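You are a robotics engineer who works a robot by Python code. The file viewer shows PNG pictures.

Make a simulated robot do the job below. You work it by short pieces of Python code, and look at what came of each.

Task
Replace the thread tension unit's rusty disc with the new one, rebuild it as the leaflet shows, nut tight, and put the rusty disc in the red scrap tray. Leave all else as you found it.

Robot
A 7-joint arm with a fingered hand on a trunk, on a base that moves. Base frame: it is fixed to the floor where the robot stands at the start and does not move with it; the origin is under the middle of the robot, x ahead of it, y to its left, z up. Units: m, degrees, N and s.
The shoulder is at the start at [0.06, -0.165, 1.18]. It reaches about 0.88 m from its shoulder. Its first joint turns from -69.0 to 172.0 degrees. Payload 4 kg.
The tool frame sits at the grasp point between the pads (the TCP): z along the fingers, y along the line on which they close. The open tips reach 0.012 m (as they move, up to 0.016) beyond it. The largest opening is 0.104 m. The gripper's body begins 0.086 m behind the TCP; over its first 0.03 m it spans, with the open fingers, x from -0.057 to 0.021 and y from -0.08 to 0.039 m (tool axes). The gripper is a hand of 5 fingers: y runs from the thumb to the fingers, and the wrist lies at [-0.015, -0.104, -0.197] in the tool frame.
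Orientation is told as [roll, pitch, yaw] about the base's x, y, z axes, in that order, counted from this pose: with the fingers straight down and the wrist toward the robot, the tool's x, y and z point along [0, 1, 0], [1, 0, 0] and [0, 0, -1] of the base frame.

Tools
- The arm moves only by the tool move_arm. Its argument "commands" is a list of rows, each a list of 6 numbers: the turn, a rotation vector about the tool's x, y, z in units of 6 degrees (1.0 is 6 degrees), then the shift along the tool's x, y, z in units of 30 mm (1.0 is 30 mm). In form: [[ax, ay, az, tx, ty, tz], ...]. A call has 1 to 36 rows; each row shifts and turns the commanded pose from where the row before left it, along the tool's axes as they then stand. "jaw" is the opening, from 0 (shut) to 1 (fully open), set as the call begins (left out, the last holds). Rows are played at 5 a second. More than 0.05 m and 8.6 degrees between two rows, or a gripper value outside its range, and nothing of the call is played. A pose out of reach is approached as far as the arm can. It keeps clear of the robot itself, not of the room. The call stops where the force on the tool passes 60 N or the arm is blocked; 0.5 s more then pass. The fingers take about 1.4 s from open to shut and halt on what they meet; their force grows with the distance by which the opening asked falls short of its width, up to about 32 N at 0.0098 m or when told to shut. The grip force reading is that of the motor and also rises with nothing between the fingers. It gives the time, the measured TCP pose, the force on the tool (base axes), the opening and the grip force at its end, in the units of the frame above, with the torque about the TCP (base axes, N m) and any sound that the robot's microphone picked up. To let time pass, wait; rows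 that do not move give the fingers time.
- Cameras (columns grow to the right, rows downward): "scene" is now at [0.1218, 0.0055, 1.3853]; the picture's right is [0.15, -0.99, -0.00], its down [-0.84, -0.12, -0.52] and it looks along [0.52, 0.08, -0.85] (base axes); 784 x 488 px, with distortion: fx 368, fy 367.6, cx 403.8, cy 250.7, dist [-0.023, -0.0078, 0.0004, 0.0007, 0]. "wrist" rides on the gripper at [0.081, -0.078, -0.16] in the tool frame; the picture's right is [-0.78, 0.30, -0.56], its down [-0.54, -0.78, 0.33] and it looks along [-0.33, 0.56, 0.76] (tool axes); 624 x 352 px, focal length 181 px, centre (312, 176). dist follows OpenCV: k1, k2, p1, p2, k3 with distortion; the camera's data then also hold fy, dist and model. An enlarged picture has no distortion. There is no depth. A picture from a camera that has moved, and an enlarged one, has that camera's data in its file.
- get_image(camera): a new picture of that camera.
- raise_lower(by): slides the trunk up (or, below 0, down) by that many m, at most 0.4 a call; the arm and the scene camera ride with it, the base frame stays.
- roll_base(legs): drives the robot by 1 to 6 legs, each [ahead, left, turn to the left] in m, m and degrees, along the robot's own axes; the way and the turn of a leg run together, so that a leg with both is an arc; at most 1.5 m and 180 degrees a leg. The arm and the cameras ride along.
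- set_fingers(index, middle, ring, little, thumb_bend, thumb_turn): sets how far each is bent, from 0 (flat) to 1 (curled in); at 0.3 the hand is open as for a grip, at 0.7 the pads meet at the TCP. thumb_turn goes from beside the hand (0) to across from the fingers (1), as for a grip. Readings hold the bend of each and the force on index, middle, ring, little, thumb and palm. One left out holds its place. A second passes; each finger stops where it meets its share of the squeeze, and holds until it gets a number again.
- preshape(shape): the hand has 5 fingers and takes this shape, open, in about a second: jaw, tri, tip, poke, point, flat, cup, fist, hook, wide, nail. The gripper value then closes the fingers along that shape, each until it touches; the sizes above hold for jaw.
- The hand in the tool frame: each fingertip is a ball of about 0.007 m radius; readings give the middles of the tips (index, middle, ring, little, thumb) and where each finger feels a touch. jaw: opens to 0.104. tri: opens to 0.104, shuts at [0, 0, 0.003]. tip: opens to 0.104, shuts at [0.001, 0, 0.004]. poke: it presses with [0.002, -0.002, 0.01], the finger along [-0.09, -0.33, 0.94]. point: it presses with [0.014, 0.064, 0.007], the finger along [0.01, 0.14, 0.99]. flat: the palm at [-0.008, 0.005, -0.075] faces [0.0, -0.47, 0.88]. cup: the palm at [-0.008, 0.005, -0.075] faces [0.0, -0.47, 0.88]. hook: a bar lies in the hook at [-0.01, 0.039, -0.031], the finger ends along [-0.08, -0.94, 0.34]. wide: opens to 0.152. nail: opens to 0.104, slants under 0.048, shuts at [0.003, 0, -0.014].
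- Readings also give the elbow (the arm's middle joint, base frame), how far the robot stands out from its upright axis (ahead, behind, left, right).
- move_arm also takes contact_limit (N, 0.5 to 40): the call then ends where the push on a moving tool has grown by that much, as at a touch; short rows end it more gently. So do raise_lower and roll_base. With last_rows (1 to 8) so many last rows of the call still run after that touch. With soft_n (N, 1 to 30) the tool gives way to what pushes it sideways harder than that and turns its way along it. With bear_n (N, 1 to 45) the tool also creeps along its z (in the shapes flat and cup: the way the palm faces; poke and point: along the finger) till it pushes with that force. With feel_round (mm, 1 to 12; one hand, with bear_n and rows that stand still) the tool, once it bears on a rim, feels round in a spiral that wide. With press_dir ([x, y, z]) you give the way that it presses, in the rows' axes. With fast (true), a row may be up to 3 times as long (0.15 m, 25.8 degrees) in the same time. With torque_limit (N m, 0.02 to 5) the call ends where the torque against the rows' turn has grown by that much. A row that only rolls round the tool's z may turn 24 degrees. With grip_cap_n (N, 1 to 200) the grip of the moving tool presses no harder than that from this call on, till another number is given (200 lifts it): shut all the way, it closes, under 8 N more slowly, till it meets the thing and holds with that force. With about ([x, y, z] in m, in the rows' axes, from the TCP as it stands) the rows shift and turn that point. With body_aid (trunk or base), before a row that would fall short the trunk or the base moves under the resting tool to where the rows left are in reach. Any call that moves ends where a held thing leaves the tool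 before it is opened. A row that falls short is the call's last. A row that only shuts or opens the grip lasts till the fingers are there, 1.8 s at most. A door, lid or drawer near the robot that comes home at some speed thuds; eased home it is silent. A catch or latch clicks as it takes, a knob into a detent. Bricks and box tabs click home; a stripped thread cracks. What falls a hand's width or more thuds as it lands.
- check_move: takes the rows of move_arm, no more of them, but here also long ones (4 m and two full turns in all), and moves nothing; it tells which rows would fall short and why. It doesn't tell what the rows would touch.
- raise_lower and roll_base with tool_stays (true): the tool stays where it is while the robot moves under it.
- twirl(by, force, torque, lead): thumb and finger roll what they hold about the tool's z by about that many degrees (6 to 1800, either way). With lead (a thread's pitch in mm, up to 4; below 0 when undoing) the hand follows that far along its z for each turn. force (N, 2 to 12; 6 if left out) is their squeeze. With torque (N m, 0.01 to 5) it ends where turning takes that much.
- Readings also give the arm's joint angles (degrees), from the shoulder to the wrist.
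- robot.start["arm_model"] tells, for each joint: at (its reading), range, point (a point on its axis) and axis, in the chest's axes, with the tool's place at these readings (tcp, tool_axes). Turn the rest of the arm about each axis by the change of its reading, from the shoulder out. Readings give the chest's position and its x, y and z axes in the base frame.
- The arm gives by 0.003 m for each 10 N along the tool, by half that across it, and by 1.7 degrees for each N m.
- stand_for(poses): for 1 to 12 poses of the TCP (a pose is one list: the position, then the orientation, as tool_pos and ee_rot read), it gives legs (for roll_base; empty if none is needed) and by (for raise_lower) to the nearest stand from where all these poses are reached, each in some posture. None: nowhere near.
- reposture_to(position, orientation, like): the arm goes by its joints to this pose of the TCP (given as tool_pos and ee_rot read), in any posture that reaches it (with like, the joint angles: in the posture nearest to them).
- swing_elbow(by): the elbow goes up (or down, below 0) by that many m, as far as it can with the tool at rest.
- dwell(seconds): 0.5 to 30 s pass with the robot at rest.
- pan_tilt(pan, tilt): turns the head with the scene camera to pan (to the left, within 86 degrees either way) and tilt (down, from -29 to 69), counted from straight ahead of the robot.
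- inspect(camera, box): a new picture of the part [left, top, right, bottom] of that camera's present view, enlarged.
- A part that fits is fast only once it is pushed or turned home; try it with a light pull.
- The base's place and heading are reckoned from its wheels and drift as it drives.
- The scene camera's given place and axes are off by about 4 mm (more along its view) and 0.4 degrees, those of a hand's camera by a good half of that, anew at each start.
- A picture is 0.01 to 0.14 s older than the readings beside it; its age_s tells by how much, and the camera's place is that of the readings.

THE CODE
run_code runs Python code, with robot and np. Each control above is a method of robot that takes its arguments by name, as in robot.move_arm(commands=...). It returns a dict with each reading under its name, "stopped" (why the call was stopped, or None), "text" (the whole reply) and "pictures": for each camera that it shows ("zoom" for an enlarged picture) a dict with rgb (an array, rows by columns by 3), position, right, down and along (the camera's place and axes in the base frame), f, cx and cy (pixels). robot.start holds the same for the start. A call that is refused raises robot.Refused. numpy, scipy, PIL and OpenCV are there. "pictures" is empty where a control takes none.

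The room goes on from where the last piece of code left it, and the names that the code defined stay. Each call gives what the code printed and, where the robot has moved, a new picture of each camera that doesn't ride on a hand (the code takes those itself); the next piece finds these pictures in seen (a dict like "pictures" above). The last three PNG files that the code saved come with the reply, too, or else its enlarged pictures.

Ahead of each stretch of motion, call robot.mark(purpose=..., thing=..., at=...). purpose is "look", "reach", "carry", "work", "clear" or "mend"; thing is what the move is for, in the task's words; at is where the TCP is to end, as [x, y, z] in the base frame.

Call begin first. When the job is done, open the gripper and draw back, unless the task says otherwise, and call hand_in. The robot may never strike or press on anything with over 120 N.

Request:
begin()

```text
The code runs in /workdir/runs/start0.
time: 0.0
tool_pos: [0.5519, -0.2963, 1.1462]
ee_rot: [0.0, 0.1, 0.0]
wrist_force: [0.4, -0.2, 0.4]
moment: [0.02, 0.02, 0.01]
width: 0.1037
grasp_force: 0.0
shape: jaw
bend: [0.3, 0.3, 0.3, 0.3, 0.3, 0.97]
finger forces: [0.0, 0.0, 0.0, 0.1, 0.0, 0.0]
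fingertips: [[0.0058, 0.0574, 0.0034], [-0.0113, 0.0593, 0.0037], [-0.0275, 0.0586, 0.0002], [-0.0426, 0.0564, -0.0191], [-0.0004, -0.0593, 0.0019]]
joint angles: [67.6, 54.2, -27.3, 103.2, 61.6, -104.1, 27.3]
elbow: [0.2568, -0.4363, 1.1161]
trunk travel left (down, up): [-0.675, 0.235]
robot x, y, heading: [0.0013, -0.0022, -0.2]
stands out: [0.628, 0.24, 0.24, 0.519]
chest position: [0.0037, -0.0038, 1.1807]
chest axes: [[1.0, 0.0, -0.0024], [0.0, 1.0, 0.0033], [0.0024, -0.0033, 1.0]]
head pan, tilt: [8.4, 58.3]
at 0 s; pictures: scene
```

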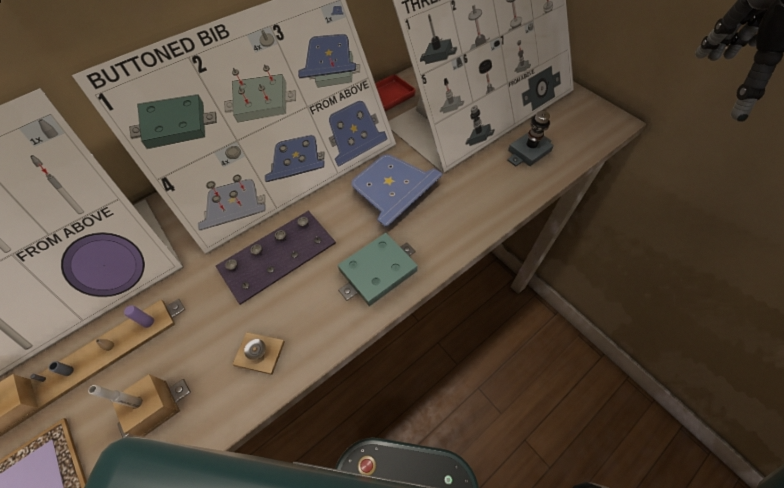

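```python
from PIL import Image
import cv2
print(robot.start.keys())
print(robot.start['arm_model'])
p=robot.start['pictures']['scene']
print({k:v for k,v in p.items() if k!='rgb'})
r=robot.inspect(camera='scene',box=[385,0,595,180])
Image.fromarray(r['pictures']['zoom']['rgb']).save('a.png')
print(r['text'])
r=robot.inspect(camera='scene',box=[490,95,580,175])
Image.fromarray(r['pictures']['zoom']['rgb']).save('b.png')
r=robot.inspect(camera='scene',box=[215,315,305,385])
Image.fromarray(r['pictures']['zoom']['rgb']).save('c.png')
```

```text
dict_keys(['stopped', 'text', 'time', 'tool_pos', 'ee_rot', 'wrist_force', 'moment', 'width', 'grasp_force', 'shape', 'bend', 'finger forces', 'fingertips', 'joint angles', 'elbow', 'trunk travel left (down, up)', 'robot x, y, heading', 'stands out', 'chest position', 'chest axes', 'head pan, tilt', 'pictures', 'arm_model'])
{'at': [67.63, 54.22, -27.33, 103.19, 61.58, -104.06, 27.28], 'range': [[-66.0, 170.0], [-23.0, 147.0], [-147.0, 147.0], [2.0, 144.0], [-164.0, 164.0], [-115.0, 115.0], [-172.0, 172.0]], 'point': [[0.0572, -0.0911, 0.0004], [0.0572, -0.1611, 0.0006], [0.1124, -0.2439, -0.0217], [0.2548, -0.4317, -0.0601], [0.3237, -0.4004, 0.0117], [0.4411, -0.3027, 0.1667], [0.4743, -0.3029, 0.1229]], 'axis': [[0.0, -1.0, 0.0033], [-0.3784, -0.0031, -0.9256], [0.5412, -0.812, -0.2185], [-0.4934, -0.5171, 0.6994], [0.5395, 0.4488, 0.7124], [0.3652, -0.8871, 0.2822], [0.6049, -0.0043, -0.7963]], 'slides': [False, False, False, False, False, False, False], 'tcp': [0.5463, -0.2888, -0.0302], 'tool_axes': [[-0.0003, 1.0, -0.0057], [1.0, 0.0003, 0.0039], [0.0039, -0.0057, -1.0]]}
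{'position': array([0.1218, 0.0055, 1.3853]), 'right': array([ 0.1465, -0.9892, -0.0036]), 'down': array([-0.8429, -0.1229, -0.5239]), 'along': array([ 0.5178,  0.0798, -0.8518]), 'f': 368.0, 'cx': 403.8, 'cy': 250.7, 'fy': 367.6, 'dist': array([-0.023 , -0.0078,  0.0004,  0.0007,  0.    ]), 'model': 'radial', 'age_s': 0.028}
2.63 times; it has an f, cx and cy of its own
at 0 s; pictures: a.png, b.png, c.png
```

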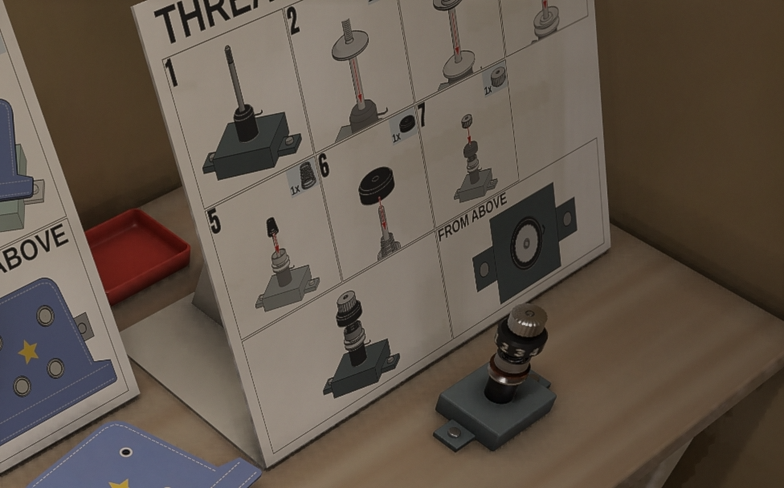

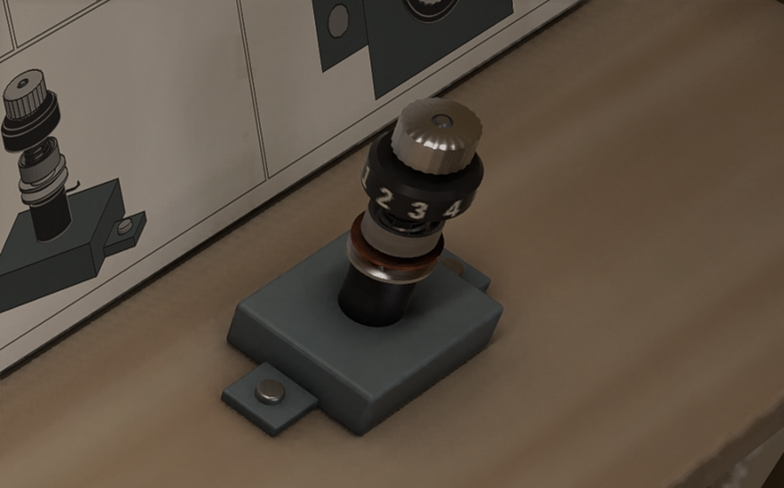

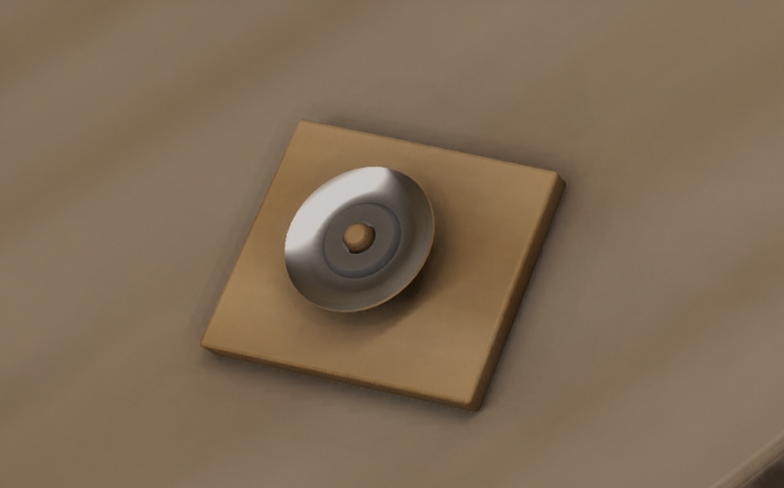

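```python
S0=robot.start['pictures']['scene']
robot.mark(purpose='look',thing='leaflet',at=[0.5519,-0.2963,1.1462])
r=robot.pan_tilt(pan=-5,tilt=38)
print(r['text'])
S1=r['pictures']['scene'] if r['pictures'] else robot.get_image(camera='scene')['pictures']['scene']
```

```text
time: 1.2
tool_pos: [0.5519, -0.2967, 1.1465]
ee_rot: [0.0, 0.1, 0.0]
wrist_force: [0.9, -0.9, -0.6]
moment: [0.01, 0.0, 0.0]
width: 0.1037
grasp_force: 0.1
shape: jaw
bend: [0.3, 0.3, 0.3, 0.3, 0.3, 0.97]
finger forces: [0.1, 0.0, 0.0, 0.0, 0.0, 0.0]
fingertips: [[0.0058, 0.0574, 0.0034], [-0.0113, 0.0593, 0.0037], [-0.0275, 0.0586, 0.0002], [-0.0426, 0.0564, -0.0191], [-0.0004, -0.0593, 0.0019]]
joint angles: [67.7, 54.2, -27.3, 103.1, 61.6, -104.1, 27.2]
elbow: [0.258, -0.4311, 1.1197]
trunk travel left (down, up): [-0.675, 0.235]
robot x, y, heading: [0.0013, -0.0022, -0.2]
stands out: [0.628, 0.24, 0.24, 0.519]
chest position: [0.0037, -0.0039, 1.1807]
chest axes: [[1.0, 0.0, -0.0024], [0.0, 1.0, 0.0033], [0.0024, -0.0033, 1.0]]
head pan, tilt: [-5.0, 38.0]
at 1 s; pictures: scene
```

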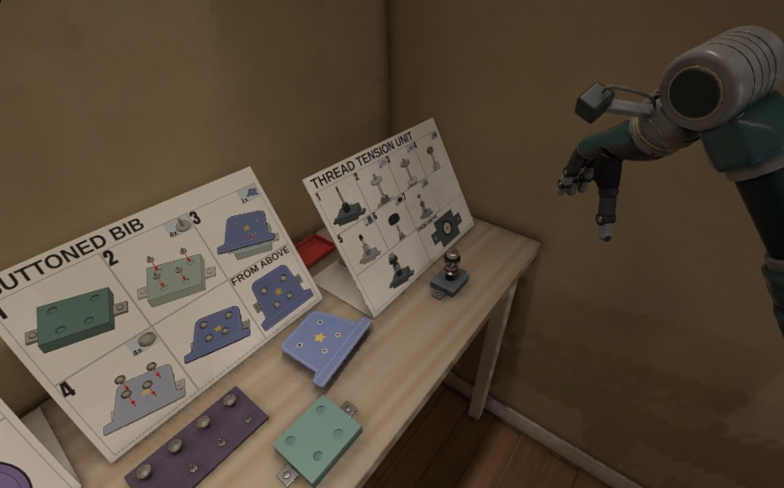

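```python
def zoom(box,name,cam='scene'):
    r=robot.inspect(camera=cam,box=box)
    z=r['pictures']['zoom']
    Image.fromarray(z['rgb']).save(name)
    return z
z=zoom([295,110,495,320],'a.png')
z=zoom([350,128,450,212],'b.png')
z=zoom([335,180,455,295],'c.png')
print({k:v for k,v in S1.items() if k!='rgb'})
```

```text
{'position': array([ 0.1403, -0.0124,  1.4132]), 'right': array([-0.088 , -0.9961, -0.0031]), 'down': array([-0.6154,  0.0568, -0.7861]), 'along': array([ 0.7833, -0.0672, -0.618 ]), 'f': 368.0, 'cx': 403.8, 'cy': 250.7, 'fy': 367.6, 'dist': array([-0.023 , -0.0078,  0.0004,  0.0007,  0.    ]), 'model': 'radial', 'age_s': 0.04}
at 1 s; pictures: a.png, b.png, c.png
```

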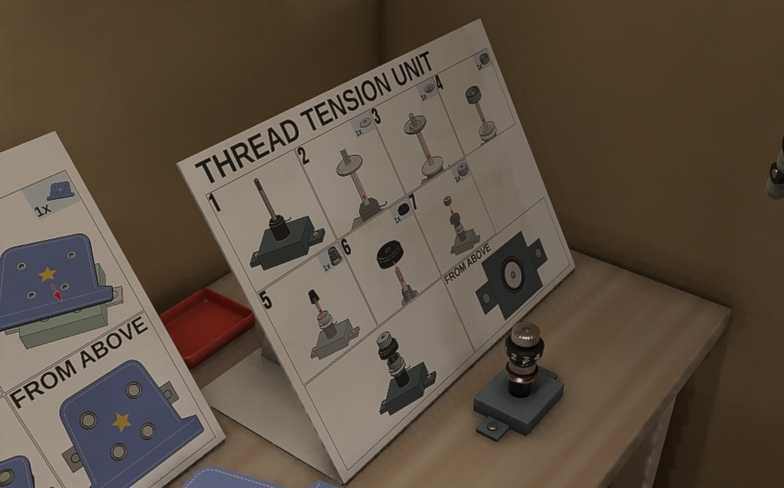

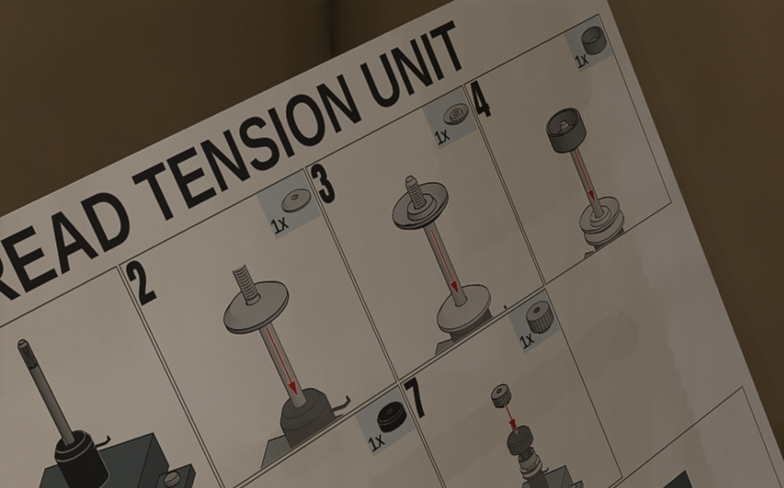

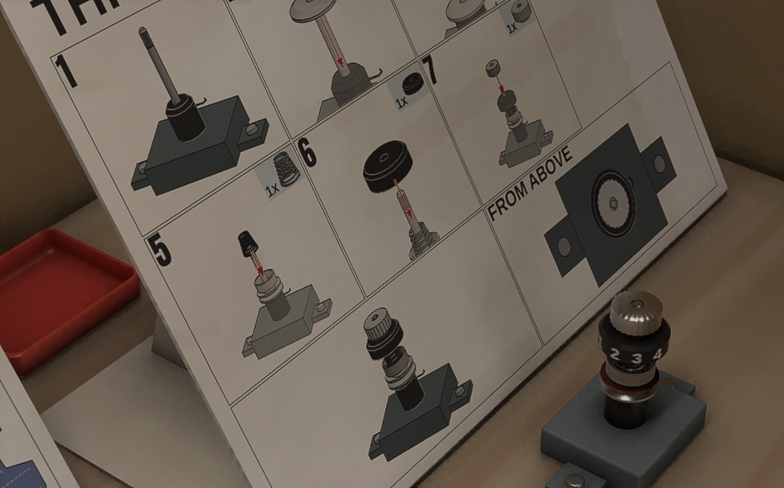

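```python
def zoom2(box,name,cam='scene',gain=1.6):
    r=robot.inspect(camera=cam,box=box)
    z=r['pictures']['zoom']
    im=np.clip(255*(z['rgb']/255.*gain)**0.85,0,255).astype(np.uint8)
    Image.fromarray(im).save(name)
    return z
z=zoom2([385,135,445,185],'a.png')
z=zoom2([350,195,420,265],'b.png')
Z1u=zoom2([420,243,484,303],'c.png')
```

```text
at 1 s; pictures: a.png, b.png, c.png
```

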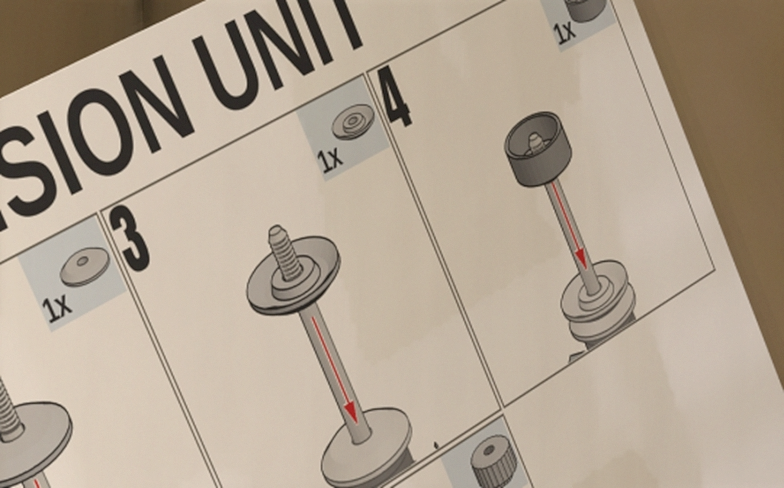

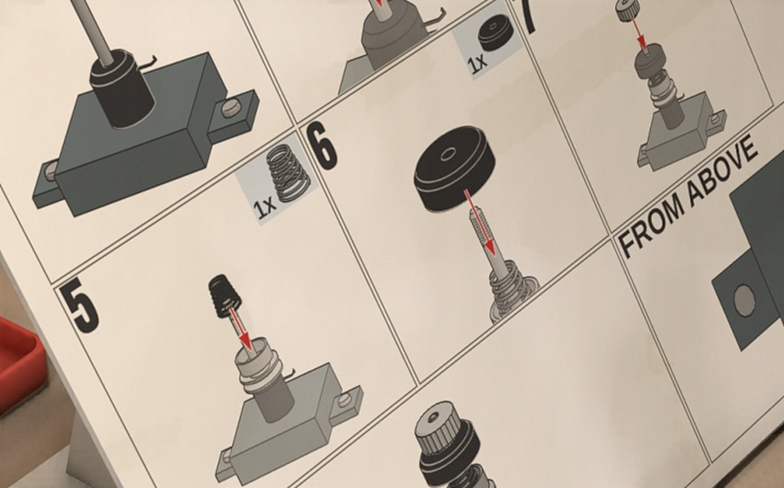

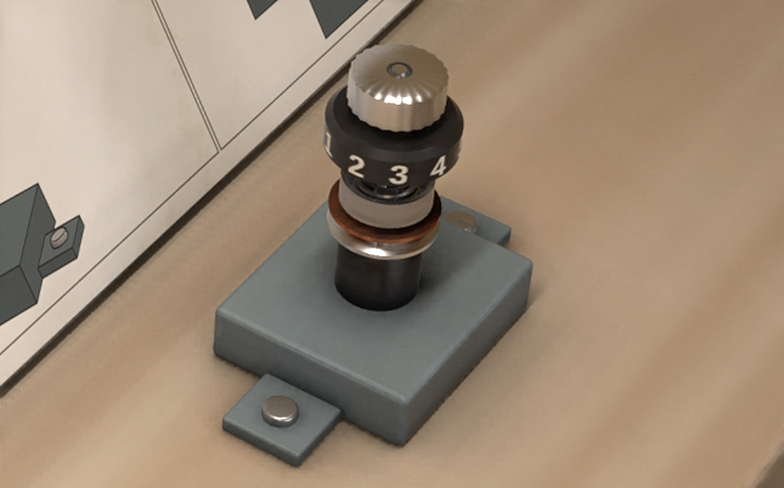

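```python
def ray(p,u,v):
    fx=p['f']; fy=p.get('fy',fx) or fx
    x=(u-p['cx'])/fx; y=(v-p['cy'])/fy
    if p.get('dist') is not None:
        K=np.array([[fx,0,p['cx']],[0,fy,p['cy']],[0,0,1.]])
        q=cv2.undistortPoints(np.array([[[u,v]]],float),K,np.array(p['dist'],float))[0,0]
        x,y=q
    d=np.array(p['along'])+x*np.array(p['right'])+y*np.array(p['down'])
    return np.array(p['position'],float),d/np.linalg.norm(d)
def onz(p,u,v,z):
    o,d=ray(p,u,v); return o+d*(z-o[2])/d[2]
def proj(p,X):
    X=np.array(X,float)-p['position']
    c=np.array([X@p['right'],X@p['down'],X@p['along']])
    x,y=c[0]/c[2],c[1]/c[2]
    if p.get('dist') is not None:
        k1,k2,p1,p2,k3=p['dist']; r2=x*x+y*y
        s=1+k1*r2+k2*r2*r2+k3*r2**3
        x,y=x*s+2*p1*x*y+p2*(r2+2*x*x), y*s+p1*(r2+2*y*y)+2*p2*x*y
    return np.array([p['cx']+p['f']*x,p['cy']+(p.get('fy') or p['f'])*y])
def tri(obs):
    A=np.zeros((3,3));b=np.zeros(3)
    for p,u,v in obs:
        o,d=ray(p,u,v);M=np.eye(3)-np.outer(d,d);A+=M;b+=M@o
    X=np.linalg.solve(A,b)
    return X,[np.round(proj(p,X)-[u,v],1) for p,u,v in obs]
print({k:v for k,v in Z1u.items() if k!='rgb'})
np.set_printoptions(precision=4,suppress=True)
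print('foot',onz(S0,517,291,0),onz(S1,475,419,0))
for z in [0.7,0.75,0.8,0.85]:
    print(z,'corner',onz(S0,647,124,z),onz(S1,541,243,z),'front',onz(S0,232,450,z),'unit',onz(S0,529,150,z),onz(S1,449,285,z),'disc',onz(S0,256,349,z),'tray',onz(S1,314,248,z))
print(tri([(S0,647,124),(S1,541,243)]))
print(tri([(S0,389,181),(S1,320,338)]))
Image.fromarray(S1['rgb']).resize((1568,976),Image.LANCZOS).save('a.png')
Image.fromarray(S0['rgb']).resize((1568,976),Image.LANCZOS).save('b.png')
```

```text
{'position': array([ 0.1403, -0.0124,  1.4132]), 'right': array([-0.088 , -0.9961, -0.0031]), 'down': array([-0.6154,  0.0568, -0.7861]), 'along': array([ 0.7833, -0.0672, -0.618 ]), 'f': 2988.8, 'cx': 0.5, 'cy': 62.6, 'age_s': 0.04}
foot [ 0.8375 -0.3574  0.    ] [ 0.8364 -0.3507  0.    ]
0.7 corner [ 1.0527 -0.5467  0.7   ] [ 1.0438 -0.534   0.7   ] front [0.1126 0.2952 0.7   ] unit [ 0.8951 -0.2113  0.7   ] [ 0.8775 -0.2024  0.7   ] disc [0.2821 0.3143 0.7   ] tray [1.0844 0.1928 0.7   ]
0.75 corner [ 0.9848 -0.5064  0.75  ] [ 0.9804 -0.4975  0.75  ] front [0.1133 0.2741 0.75  ] unit [ 0.8387 -0.1955  0.75  ] [ 0.8258 -0.1891  0.75  ] disc [0.2704 0.2918 0.75  ] tray [1.0182 0.1784 0.75  ]
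0.8 corner [ 0.9169 -0.4661  0.8   ] [ 0.9171 -0.4609  0.8   ] front [0.114  0.2529 0.8   ] unit [ 0.7823 -0.1797  0.8   ] [ 0.7742 -0.1757  0.8   ] disc [0.2587 0.2692 0.8   ] tray [0.952 0.164 0.8  ]
0.85 corner [ 0.849  -0.4258  0.85  ] [ 0.8538 -0.4243  0.85  ] front [0.1147 0.2318 0.85  ] unit [ 0.7258 -0.1639  0.85  ] [ 0.7225 -0.1624  0.85  ] disc [0.247  0.2467 0.85  ] tray [0.8858 0.1496 0.85  ]
(array([ 0.8667, -0.4341,  0.8383]), [array([-0.7, -0.6]), array([0.7, 0.4])])
(array([0.5893, 0.1057, 0.8627]), [array([-0.4, -0.3]), array([0.4, 0.2])])
at 1 s; pictures: a.png, b.png
```

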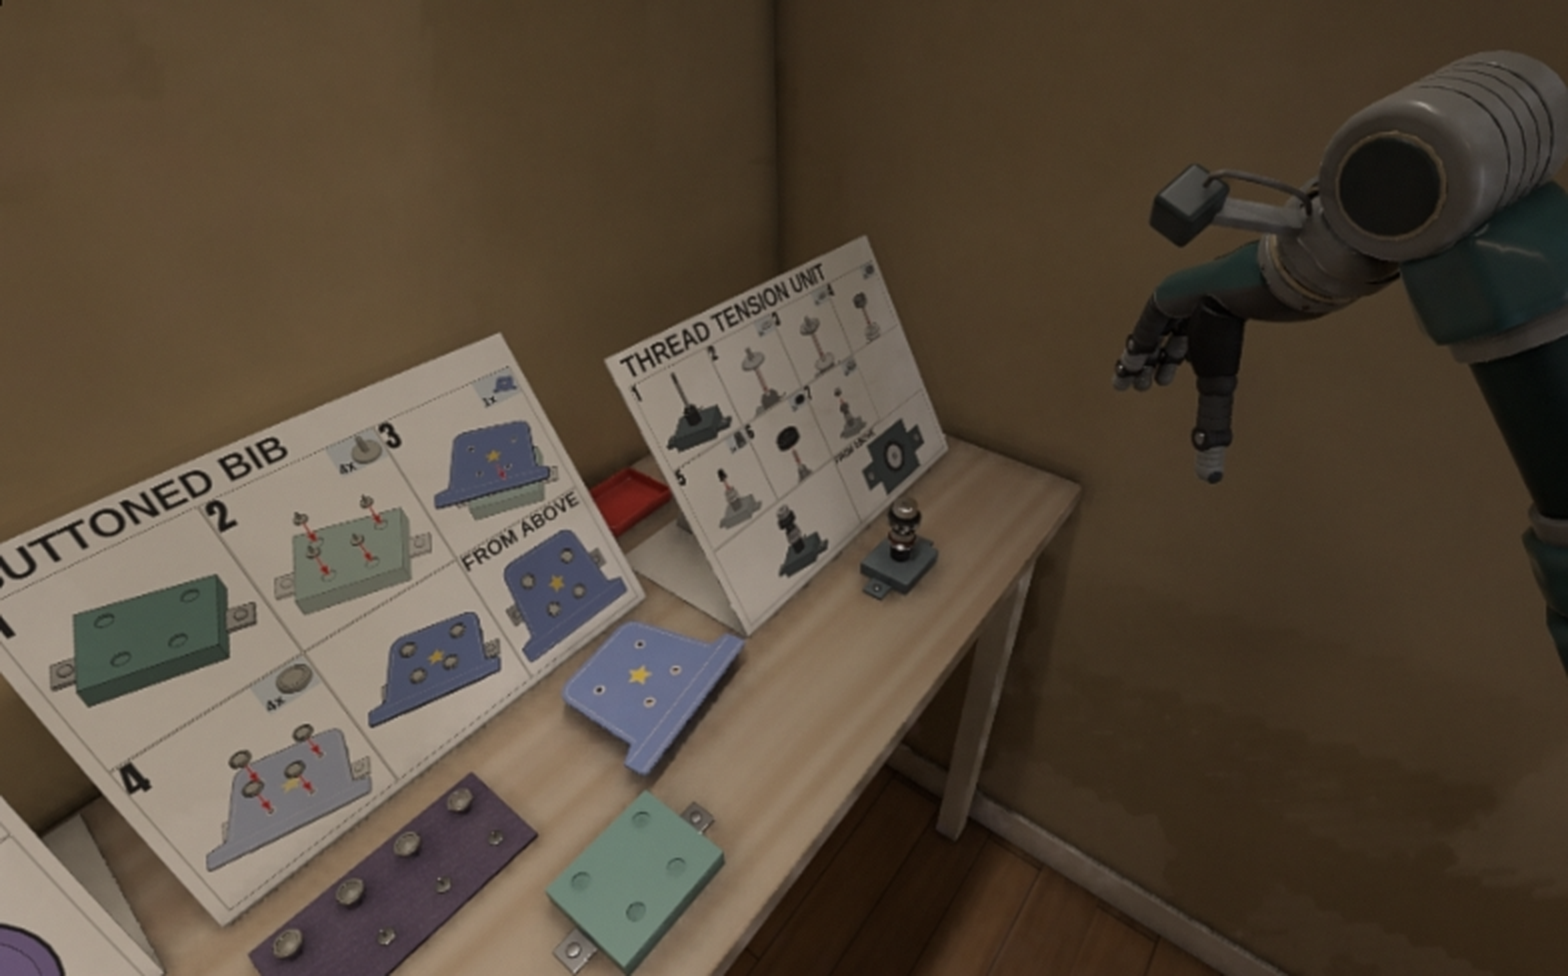

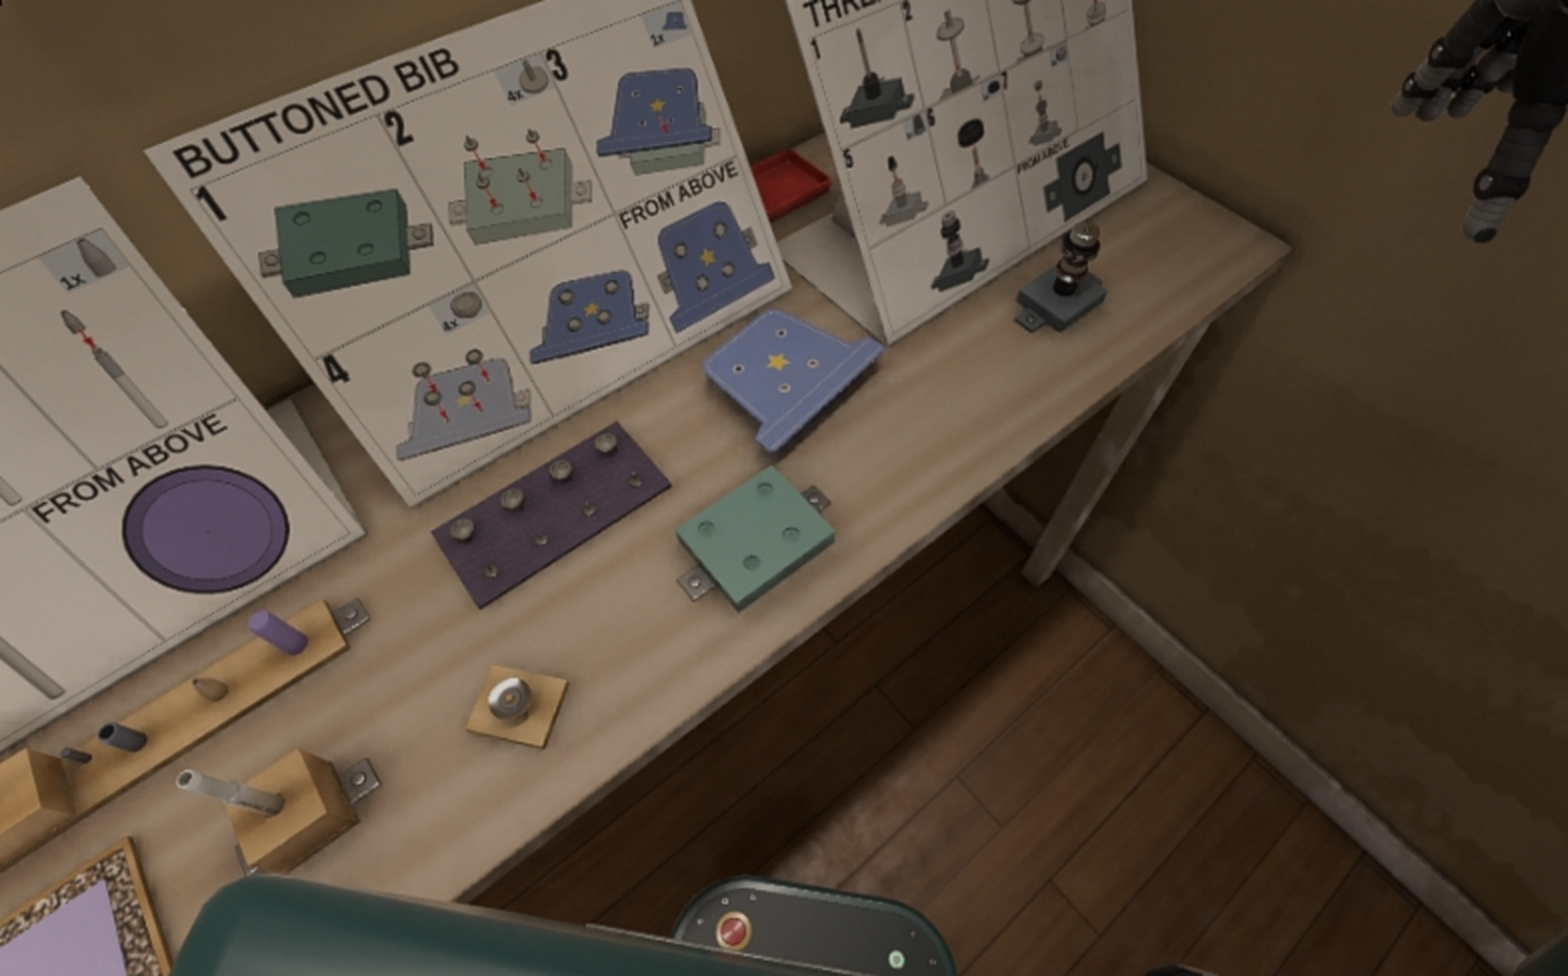

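```python
from scipy.optimize import least_squares
g0=cv2.cvtColor(cv2.resize(S0['rgb'],None,fx=2,fy=2,interpolation=cv2.INTER_CUBIC),cv2.COLOR_RGB2GRAY)
g1=cv2.cvtColor(cv2.resize(S1['rgb'],None,fx=2,fy=2,interpolation=cv2.INTER_CUBIC),cv2.COLOR_RGB2GRAY)
H=0.83
ea=np.array([0.745,-0.667,0]);eb=np.array([0.667,0.745,0])
def ab(X): return np.array([X@ea,X@eb,X[2]])
def leaf(p,bl,br,tl,tr,H):
    BL=onz(p,*bl,H);BR=onz(p,*br,H)
    e=(BR-BL)/np.linalg.norm(BR-BL)
    o,d=ray(p,*tl); TL=o+d*((BL-o)@e)/(d@e)
    o,d=ray(p,*tr); TR=o+d*((BR-o)@e)/(d@e)
    return BL,BR,TL,TR
for X in leaf(S1,(374,316),(474,224),(302.5,179),(433,118),H): print('thread',X,ab(X))
for X in leaf(S0,(206,252),(396,143),(72.5,75),(345,0),H)[:3]: print('bib',X,ab(X))
X=onz(S1,323,298,H);print('bib BR',X,ab(X))
e=onz(S0,396,143,H)-onz(S0,206,252,H);e/=np.linalg.norm(e)
o,d=ray(S1,250,167);X=o+d*((X-o)@e)/(d@e);print('bib TR',X,ab(X))
for uv in [(316,233),(336,245),(309,266)]:
    X=onz(S1,*uv,H+0.015);print('tray',X,ab(X))
for uv in [(540,283),(745,480)]:
    X=onz(S0,*uv,0.0);print('wall',X,ab(X))
for uv in [(541,243),(478,219),(355,488),(322,229)]:
    X=onz(S1,*uv,H);print('table',X,ab(X))
for uv in [(647,124),(232,450),(150,193)]:
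    X=onz(S0,*uv,H);print('table',X,ab(X))
# leg verticality
o,d=ray(S1,483,419);F=onz(S1,480,419,0)
for z in [0.7,0.75,0.8]: print(z,proj(S1,F+[0,0,z]))
```

```text
thread [0.6646 0.0058 0.83  ] [0.4913 0.4476 0.83  ]
thread [ 0.983 -0.284  0.83 ] [0.9218 0.4441 0.83  ]
thread [0.7696 0.1211 1.0991] [0.4926 0.6035 1.0991]
thread [ 1.0863 -0.1705  1.0975] [0.923  0.5975 1.0975]
bib [0.4057 0.4069 0.83  ] [0.0309 0.5738 0.83  ]
bib [0.7283 0.1145 0.83  ] [0.4662 0.5711 0.83  ]
bib [0.5035 0.5148 1.1046] [0.0318 0.7194 1.1046]
bib BR [0.7273 0.1168 0.83  ] [0.4639 0.5722 0.83  ]
bib TR [0.8309 0.2311 1.0997] [0.4649 0.7263 1.0997]
tray [0.9583 0.1525 0.845 ] [0.6122 0.7529 0.845 ]
tray [0.8999 0.0962 0.845 ] [0.6063 0.6719 0.845 ]
tray [0.8225 0.1557 0.845 ] [0.5089 0.6646 0.845 ]
wall [ 0.8888 -0.4537  0.    ] [0.9648 0.2548 0.    ]
wall [ 0.2494 -1.1042  0.    ] [ 0.9223 -0.6563  0.    ]
table [ 0.8791 -0.4389  0.83  ] [0.9477 0.2593 0.83  ]
table [ 1.0072 -0.3016  0.83  ] [0.9515 0.4471 0.83  ]
table [0.3432 0.0411 0.83  ] [0.2282 0.2596 0.83  ]
table [0.9978 0.1421 0.83  ] [0.6486 0.7714 0.83  ]
table [ 0.8761 -0.442   0.83  ] [0.9475 0.2551 0.83  ]
table [0.1144 0.2403 0.83  ] [-0.075   0.2553  0.83  ]
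table [0.5204 0.5802 0.83  ] [0.0007 0.7794 0.83  ]
0.7 [512.2103 291.8572]
0.75 [515.5792 278.4071]
0.8 [519.16   264.0781]
at 1 s; pictures: none, as the robot has not moved
```

```python
W0=robot.get_image(camera='wrist')['pictures']['wrist']
print({k:v for k,v in W0.items() if k!='rgb'})
Image.fromarray(W0['rgb']).resize((1248,704),Image.LANCZOS).save('a.png')
c=proj(W0,[0.745,-0.168,0.88]);print(c)
W0u=zoom2([int(c[0]-40),int(c[1]-30),int(c[0]+40),int(c[1]+30)],'b.png',cam='wrist')
print({k:v for k,v in W0u.items() if k!='rgb'},W0u['rgb'].shape)
```

```text
{'position': array([ 0.4743, -0.2169,  1.3059]), 'right': array([ 0.2964, -0.7771,  0.5552]), 'down': array([-0.7773, -0.5341, -0.3327]), 'along': array([ 0.555 , -0.3329, -0.7623]), 'f': 181.3, 'cx': 312.0, 'cy': 176.0, 'age_s': 0.048}
[235.2205 138.5102]
{'position': array([ 0.4743, -0.2169,  1.3059]), 'right': array([ 0.2964, -0.7771,  0.5552]), 'down': array([-0.7773, -0.5341, -0.3327]), 'along': array([ 0.555 , -0.3329, -0.7623]), 'f': 1063.4, 'cx': 763.7, 'cy': 398.9, 'age_s': 0.048} (352, 624, 3)
at 1 s; pictures: a.png, b.png
```

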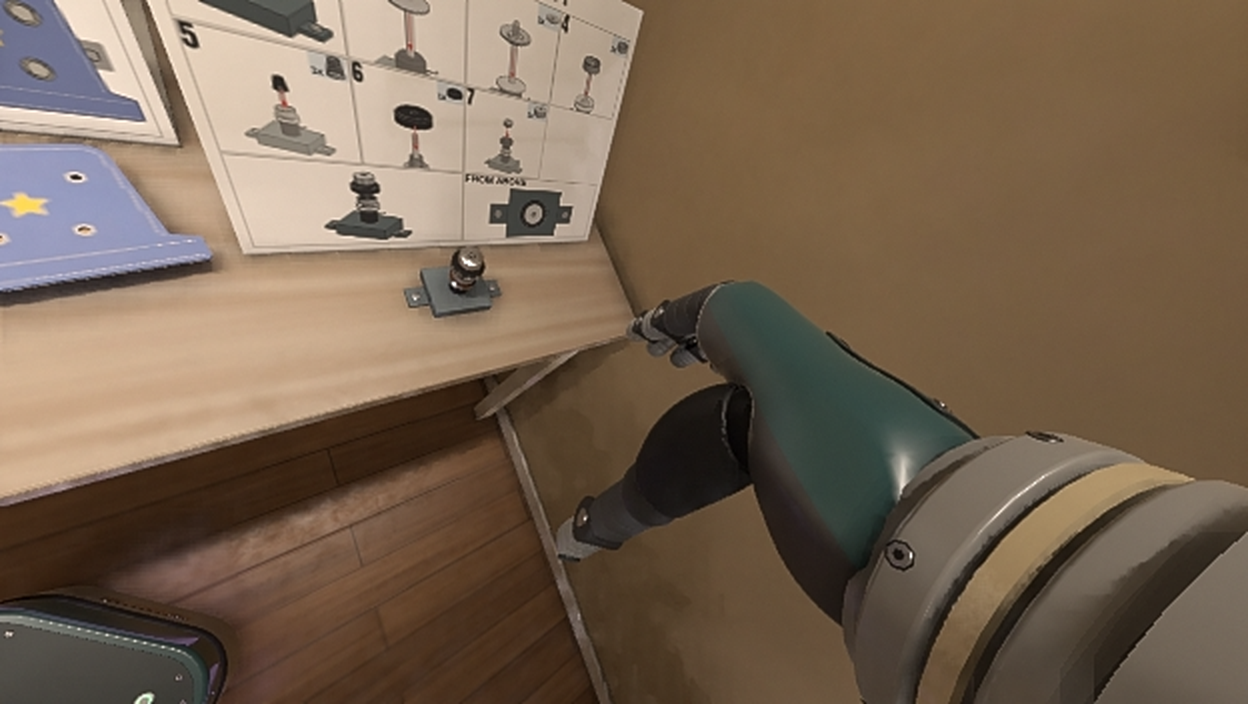

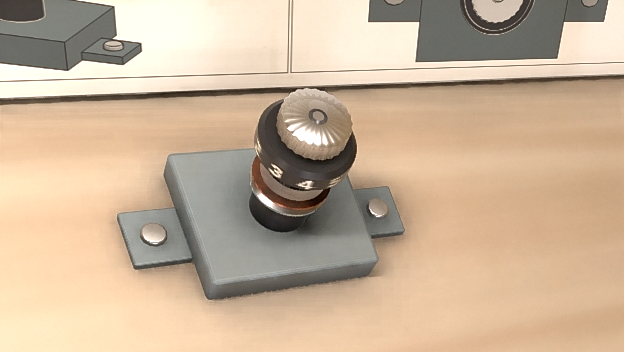

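```python
from scipy.spatial.transform import Rotation as Rot
print('stud',tri([(Z1u,400,70),(W0u,318,116)]))
print('screw',tri([(Z1u,280,408),(W0u,153,233)]))
print('screw2',tri([(Z1u,460,220),(W0u,378,207)]))
print('base corner bottom',tri([(Z1u,403,446),(W0u,208,299)]))
print('tab corner bottom',tri([(Z1u,298,466),(W0u,135,270)]))
print('leaf BL',tri([(S1,374,316),(W0,122,126.5)]))
R0=np.array([[0,1,0],[1,0,0],[0,0,-1.]]).T
def Rm(rpy): return Rot.from_euler('xyz',rpy,degrees=True).as_matrix()@R0
def rpy(R): return Rot.from_matrix(R@R0.T).as_euler('xyz',degrees=True)
last=r
def rows_between(poses):
    rows=[]
    for (p0,Ra),(p1,Rb) in zip(poses[:-1],poses[1:]):
        rv=Rot.from_matrix(Ra.T@Rb).as_rotvec(degrees=True)/6
        t=Ra.T@(np.array(p1)-np.array(p0))/0.03
        rows.append([float(x) for x in list(rv)+list(t)])
    return rows
def cur(): return np.array(last['tool_pos'],float),Rm(last['ee_rot'])
def chk(*ps):
    P=[cur()]+[(np.array(p,float),Rm(o)) for p,o in ps]
    return robot.check_move(commands=rows_between(P))['text']
print(chk(([0.74,-0.167,1.0],[0,0,75]),([0.74,-0.167,0.87],[0,0,75]),([0.6,-0.1,0.84],[0,0,75]),([0.6,-0.1,1.0],[0,0,75]),([0.25,0.25,0.97],[0,0,75]),([0.25,0.25,0.85],[0,0,75])))
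print(chk(([0.74,-0.167,1.0],[0,0,60]),([0.74,-0.167,0.87],[0,0,60]),([0.6,-0.1,0.84],[0,0,60]),([0.6,-0.1,1.0],[0,0,60]),([0.25,0.25,0.97],[0,0,100]),([0.25,0.25,0.85],[0,0,100])))
```

```text
stud (array([ 0.7295, -0.164 ,  0.9405]), [array([-5.8, -5.7]), array([0.9, 5.5])])
screw (array([ 0.694 , -0.1322,  0.8568]), [array([-4.4, -3.7]), array([0.9, 3.5])])
screw2 (array([ 0.7666, -0.1955,  0.8543]), [array([-5. , -4.1]), array([0.8, 3.7])])
base corner bottom (array([ 0.6842, -0.1632,  0.85  ]), [array([-5.7, -4.4]), array([1.3, 4.2])])
tab corner bottom (array([ 0.679 , -0.1349,  0.8501]), [array([-4.2, -3.4]), array([0.9, 3.2])])
leaf BL (array([0.6357, 0.0049, 0.8624]), [array([-0.1, -0.1]), array([0. , 0.1])])
would fall short: row 1, 2 (row 1: joint 4 at its end (1 is at the shoulder); short by 0.011 m and 3.0 degrees; another posture of the arm reaches the last pose; with body_aid the robot looks for a place from which the rows are in reach)
fingertips at the last pose, as now bent (base frame): [[0.258, 0.309, 0.846], [0.275, 0.306, 0.845], [0.291, 0.301, 0.849], [0.305, 0.295, 0.868], [0.234, 0.194, 0.847]]
every row is in reach
fingertips at the last pose, as now bent (base frame): [[0.233, 0.307, 0.846], [0.25, 0.311, 0.845], [0.266, 0.314, 0.849], [0.282, 0.315, 0.868], [0.259, 0.193, 0.847]]
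at 1 s; pictures: scene
```

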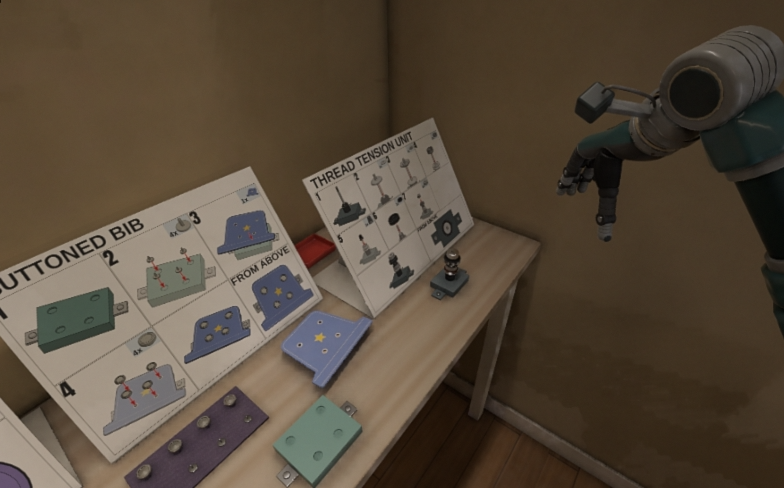

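```python
H=0.85
def show(r,keys=('time','tool_pos','ee_rot','wrist_force','moment','width','grasp_force','finger forces','stopped')):
    print('; '.join(f"{k}: {r.get(k)}" for k in keys))
robot.mark(purpose='reach',thing='nut',at=[0.73,-0.164,1.0])
r=robot.roll_base(legs=[[0.105,-0.173,28]]);last=r
print(r['text'])
r=robot.pan_tilt(pan=-27,tilt=48);last=r
S2=r['pictures']['scene']
print({k:v for k,v in S2.items() if k!='rgb'})
```

```text
time: 3.6
tool_pos: [0.7709, -0.1547, 1.1453]
ee_rot: [0.1, 0.1, 27.5]
wrist_force: [-0.1, 0.2, -0.5]
moment: [0.04, 0.01, 0.03]
width: 0.1037
grasp_force: 0.0
shape: jaw
bend: [0.3, 0.3, 0.3, 0.3, 0.3, 0.97]
finger forces: [0.1, 0.0, 0.0, 0.0, 0.0, 0.0]
fingertips: [[0.0058, 0.0574, 0.0034], [-0.0113, 0.0593, 0.0037], [-0.0275, 0.0586, 0.0002], [-0.0426, 0.0564, -0.0191], [-0.0004, -0.0593, 0.0019]]
joint angles: [67.7, 54.2, -27.3, 103.1, 61.6, -104.1, 27.3]
elbow: [0.5737, -0.4116, 1.1185]
trunk travel left (down, up): [-0.675, 0.235]
robot x, y, heading: [0.1457, -0.1442, 27.5]
stands out: [0.628, 0.24, 0.24, 0.519]
chest position: [0.1486, -0.1476, 1.1801]
chest axes: [[0.8877, 0.4604, -0.0024], [-0.4604, 0.8877, 0.0033], [0.0037, -0.0019, 1.0]]
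head pan, tilt: [-5.1, 38.0]
Traceback (most recent call last):
  File "code9", line 9, in <module>
    S2=r['pictures']['scene']
       ~~~~~~~~~~~~~^^^^^^^^^
KeyError: 'scene'
at 5 s; pictures: scene
```

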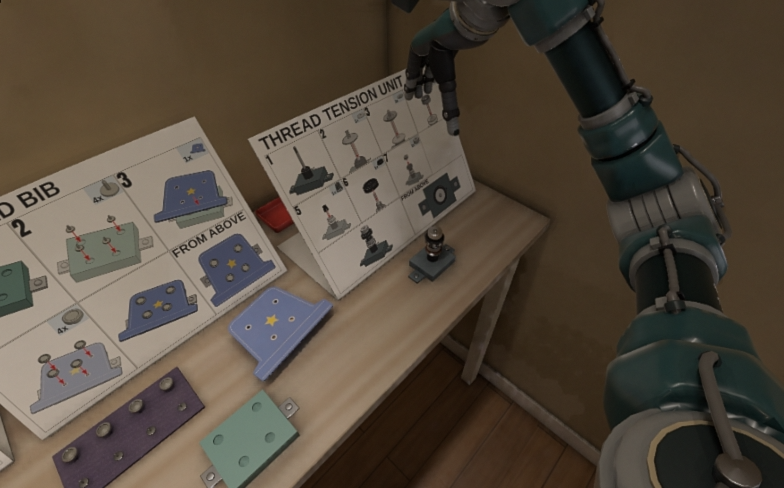

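```python
def pic(cam): return robot.get_image(camera=cam)['pictures'][cam]
def cam(p): return {k:v for k,v in p.items() if k!='rgb'}
def zat(X,name,c='scene',w=66,gain=None,p=None):
    p=p or pic(c)
    u,v=proj(p,X)
    asp=488/784 if c=='scene' else 352/624
    h=w*asp
    if gain is None: gain=1.6 if c=='scene' else 1.1
    return zoom2([int(round(u-w/2)),int(round(v-h/2)),int(round(u+w/2)),int(round(v+h/2))],name,cam=c,gain=gain)
S2=pic('scene');print(cam(S2))
Z2=zat([0.7295,-0.164,0.895],'a.png',w=100)
W2=zat([0.7295,-0.164,0.895],'b.png',c='wrist',w=104)
Wf=pic('wrist');Image.fromarray(Wf['rgb']).resize((1248,704),Image.LANCZOS).save('c.png')
print(cam(Z2),cam(W2))
```

```text
{'position': array([ 0.2734, -0.1245,  1.3985]), 'right': array([ 0.0089, -1.    , -0.0019]), 'down': array([-0.7463, -0.0054, -0.6656]), 'along': array([ 0.6656,  0.0074, -0.7463]), 'f': 368.0, 'cx': 403.8, 'cy': 250.7, 'fy': 367.6, 'dist': array([-0.023 , -0.0078,  0.0004,  0.0007,  0.    ]), 'model': 'radial', 'age_s': 0.039}
{'position': array([ 0.2734, -0.1245,  1.3985]), 'right': array([ 0.0089, -1.    , -0.0019]), 'down': array([-0.7463, -0.0054, -0.6656]), 'along': array([ 0.6656,  0.0074, -0.7463]), 'f': 2883.0, 'cx': 202.4, 'cy': 265.2, 'age_s': 0.039} {'position': array([ 0.6642, -0.1193,  1.3047]), 'right': array([ 0.6215, -0.5533,  0.5545]), 'down': array([-0.4443, -0.832 , -0.3322]), 'along': array([ 0.6452, -0.04  , -0.763 ]), 'f': 1081.4, 'cx': 801.2, 'cy': -262.5, 'age_s': 0.048}
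at 5 s; pictures: a.png, b.png, c.png
```

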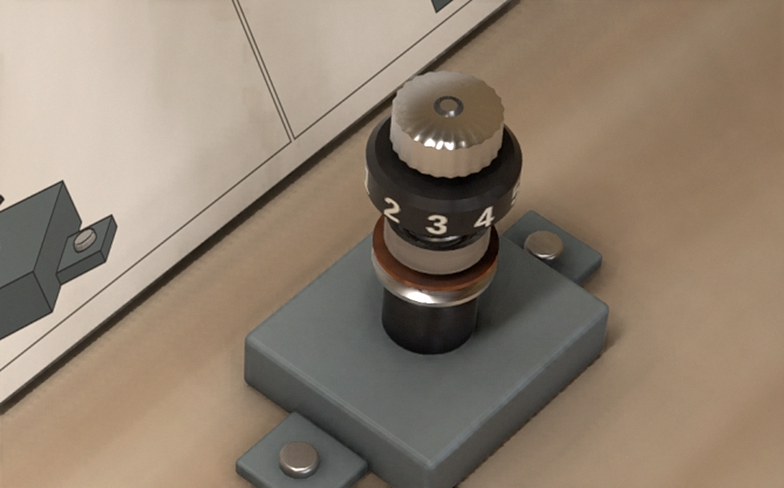

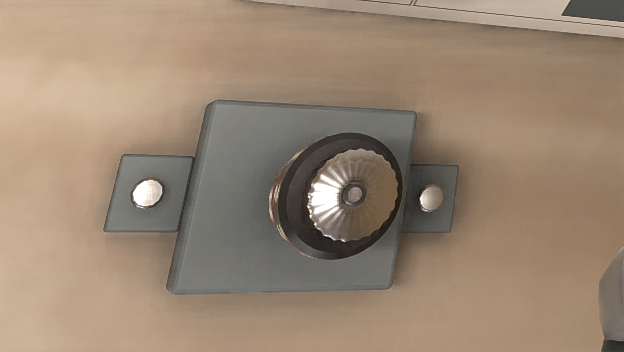

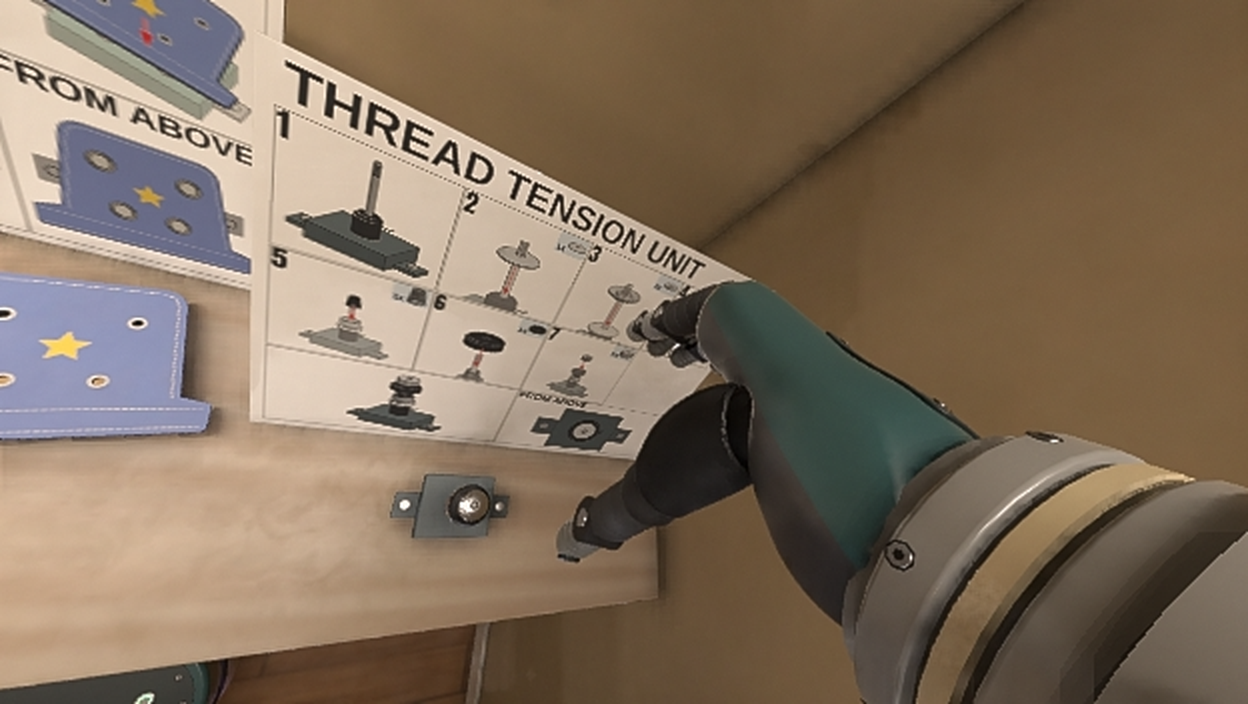

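```python
from PIL import ImageDraw
print('stud',tri([(Z2,448,105),(W2,354,194)]))
print('screw',tri([(Z2,298,457),(W2,148,193)]))
print('screw2',tri([(Z2,543,243),(W2,432,198)]))
print('corner',tri([(Z2,246,340),(W2,215,102)]),tri([(Z2,607,310),(W2,391,287)]))
def circ(c,rad,n=72):
    t=np.linspace(0,2*np.pi,n+1)
    return np.array(c)+np.c_[rad*np.cos(t),rad*np.sin(t),0*t]
def overlay(p,name,circles=(),pts=(),s=2,gain=1.5,crop=None):
    im=np.clip(255*(p['rgb']/255.*gain)**0.85,0,255).astype(np.uint8)
    im=Image.fromarray(im).resize((im.shape[1]*s,im.shape[0]*s),Image.LANCZOS)
    d=ImageDraw.Draw(im)
    cols=['lime','red','cyan','yellow','magenta','blue','orange','white']
    for i,(c,rad) in enumerate(circles):
        P=[tuple((proj(p,X)+0.5)*s) for X in circ(c,rad)]
        for k in range(0,len(P)-1,2): d.line(P[k:k+2],fill=cols[i%8],width=1)
    for i,X in enumerate(pts):
        u,v=(proj(p,X)+0.5)*s
        d.line([(u-6,v),(u+6,v)],fill=cols[i%8]);d.line([(u,v-6),(u,v+6)],fill=cols[i%8])
    if crop: im=im.crop([x*s for x in crop])
    im.save(name)
T,_=tri([(Z2,448,105),(W2,354,194)])
C2=onz(Z2,448,105,T[2])
cs=[([C2[0],C2[1],z],rad) for z,rad in [(T[2]-0.001,0.012),(T[2]-0.012,0.012),(T[2]-0.015,0.017),(T[2]-0.025,0.017),(T[2]-0.040,0.012),(T[2]-0.050,0.0143),(T[2]-0.055,0.0143),(T[2]-0.073,0.011)]]
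overlay(Z2,'a.png',cs,crop=[250,40,650,400],s=3)
print(chk(([0.73,-0.164,0.99],[0,0,85]),([0.73,-0.164,0.87],[0,0,85]),([0.6,-0.1,0.855],[0,0,85]),([0.6,-0.1,1.0],[0,0,85]),([0.245,0.245,0.97],[0,0,110]),([0.245,0.245,0.87],[0,0,110])))
```

```text
stud (array([ 0.7286, -0.1728,  0.942 ]), [array([-6.9,  0.8]), array([3.4, 4. ])])
screw (array([ 0.694 , -0.1409,  0.8588]), [array([-6. ,  0.1]), array([2.7, 3.4])])
screw2 (array([ 0.764 , -0.2043,  0.8573]), [array([-4. ,  0.5]), array([1.8, 2. ])])
corner (array([ 0.7232, -0.1285,  0.867 ]), [array([-6.5, -0. ]), array([2.7, 3.6])]) (array([ 0.735 , -0.2174,  0.8651]), [array([-3.3,  0.5]), array([1.6, 1.7])])
every row is in reach
fingertips at the last pose, as now bent (base frame): [[0.218, 0.299, 0.867], [0.234, 0.305, 0.866], [0.25, 0.311, 0.87], [0.265, 0.314, 0.889], [0.264, 0.191, 0.868]]
at 5 s; pictures: scene, a.png
```

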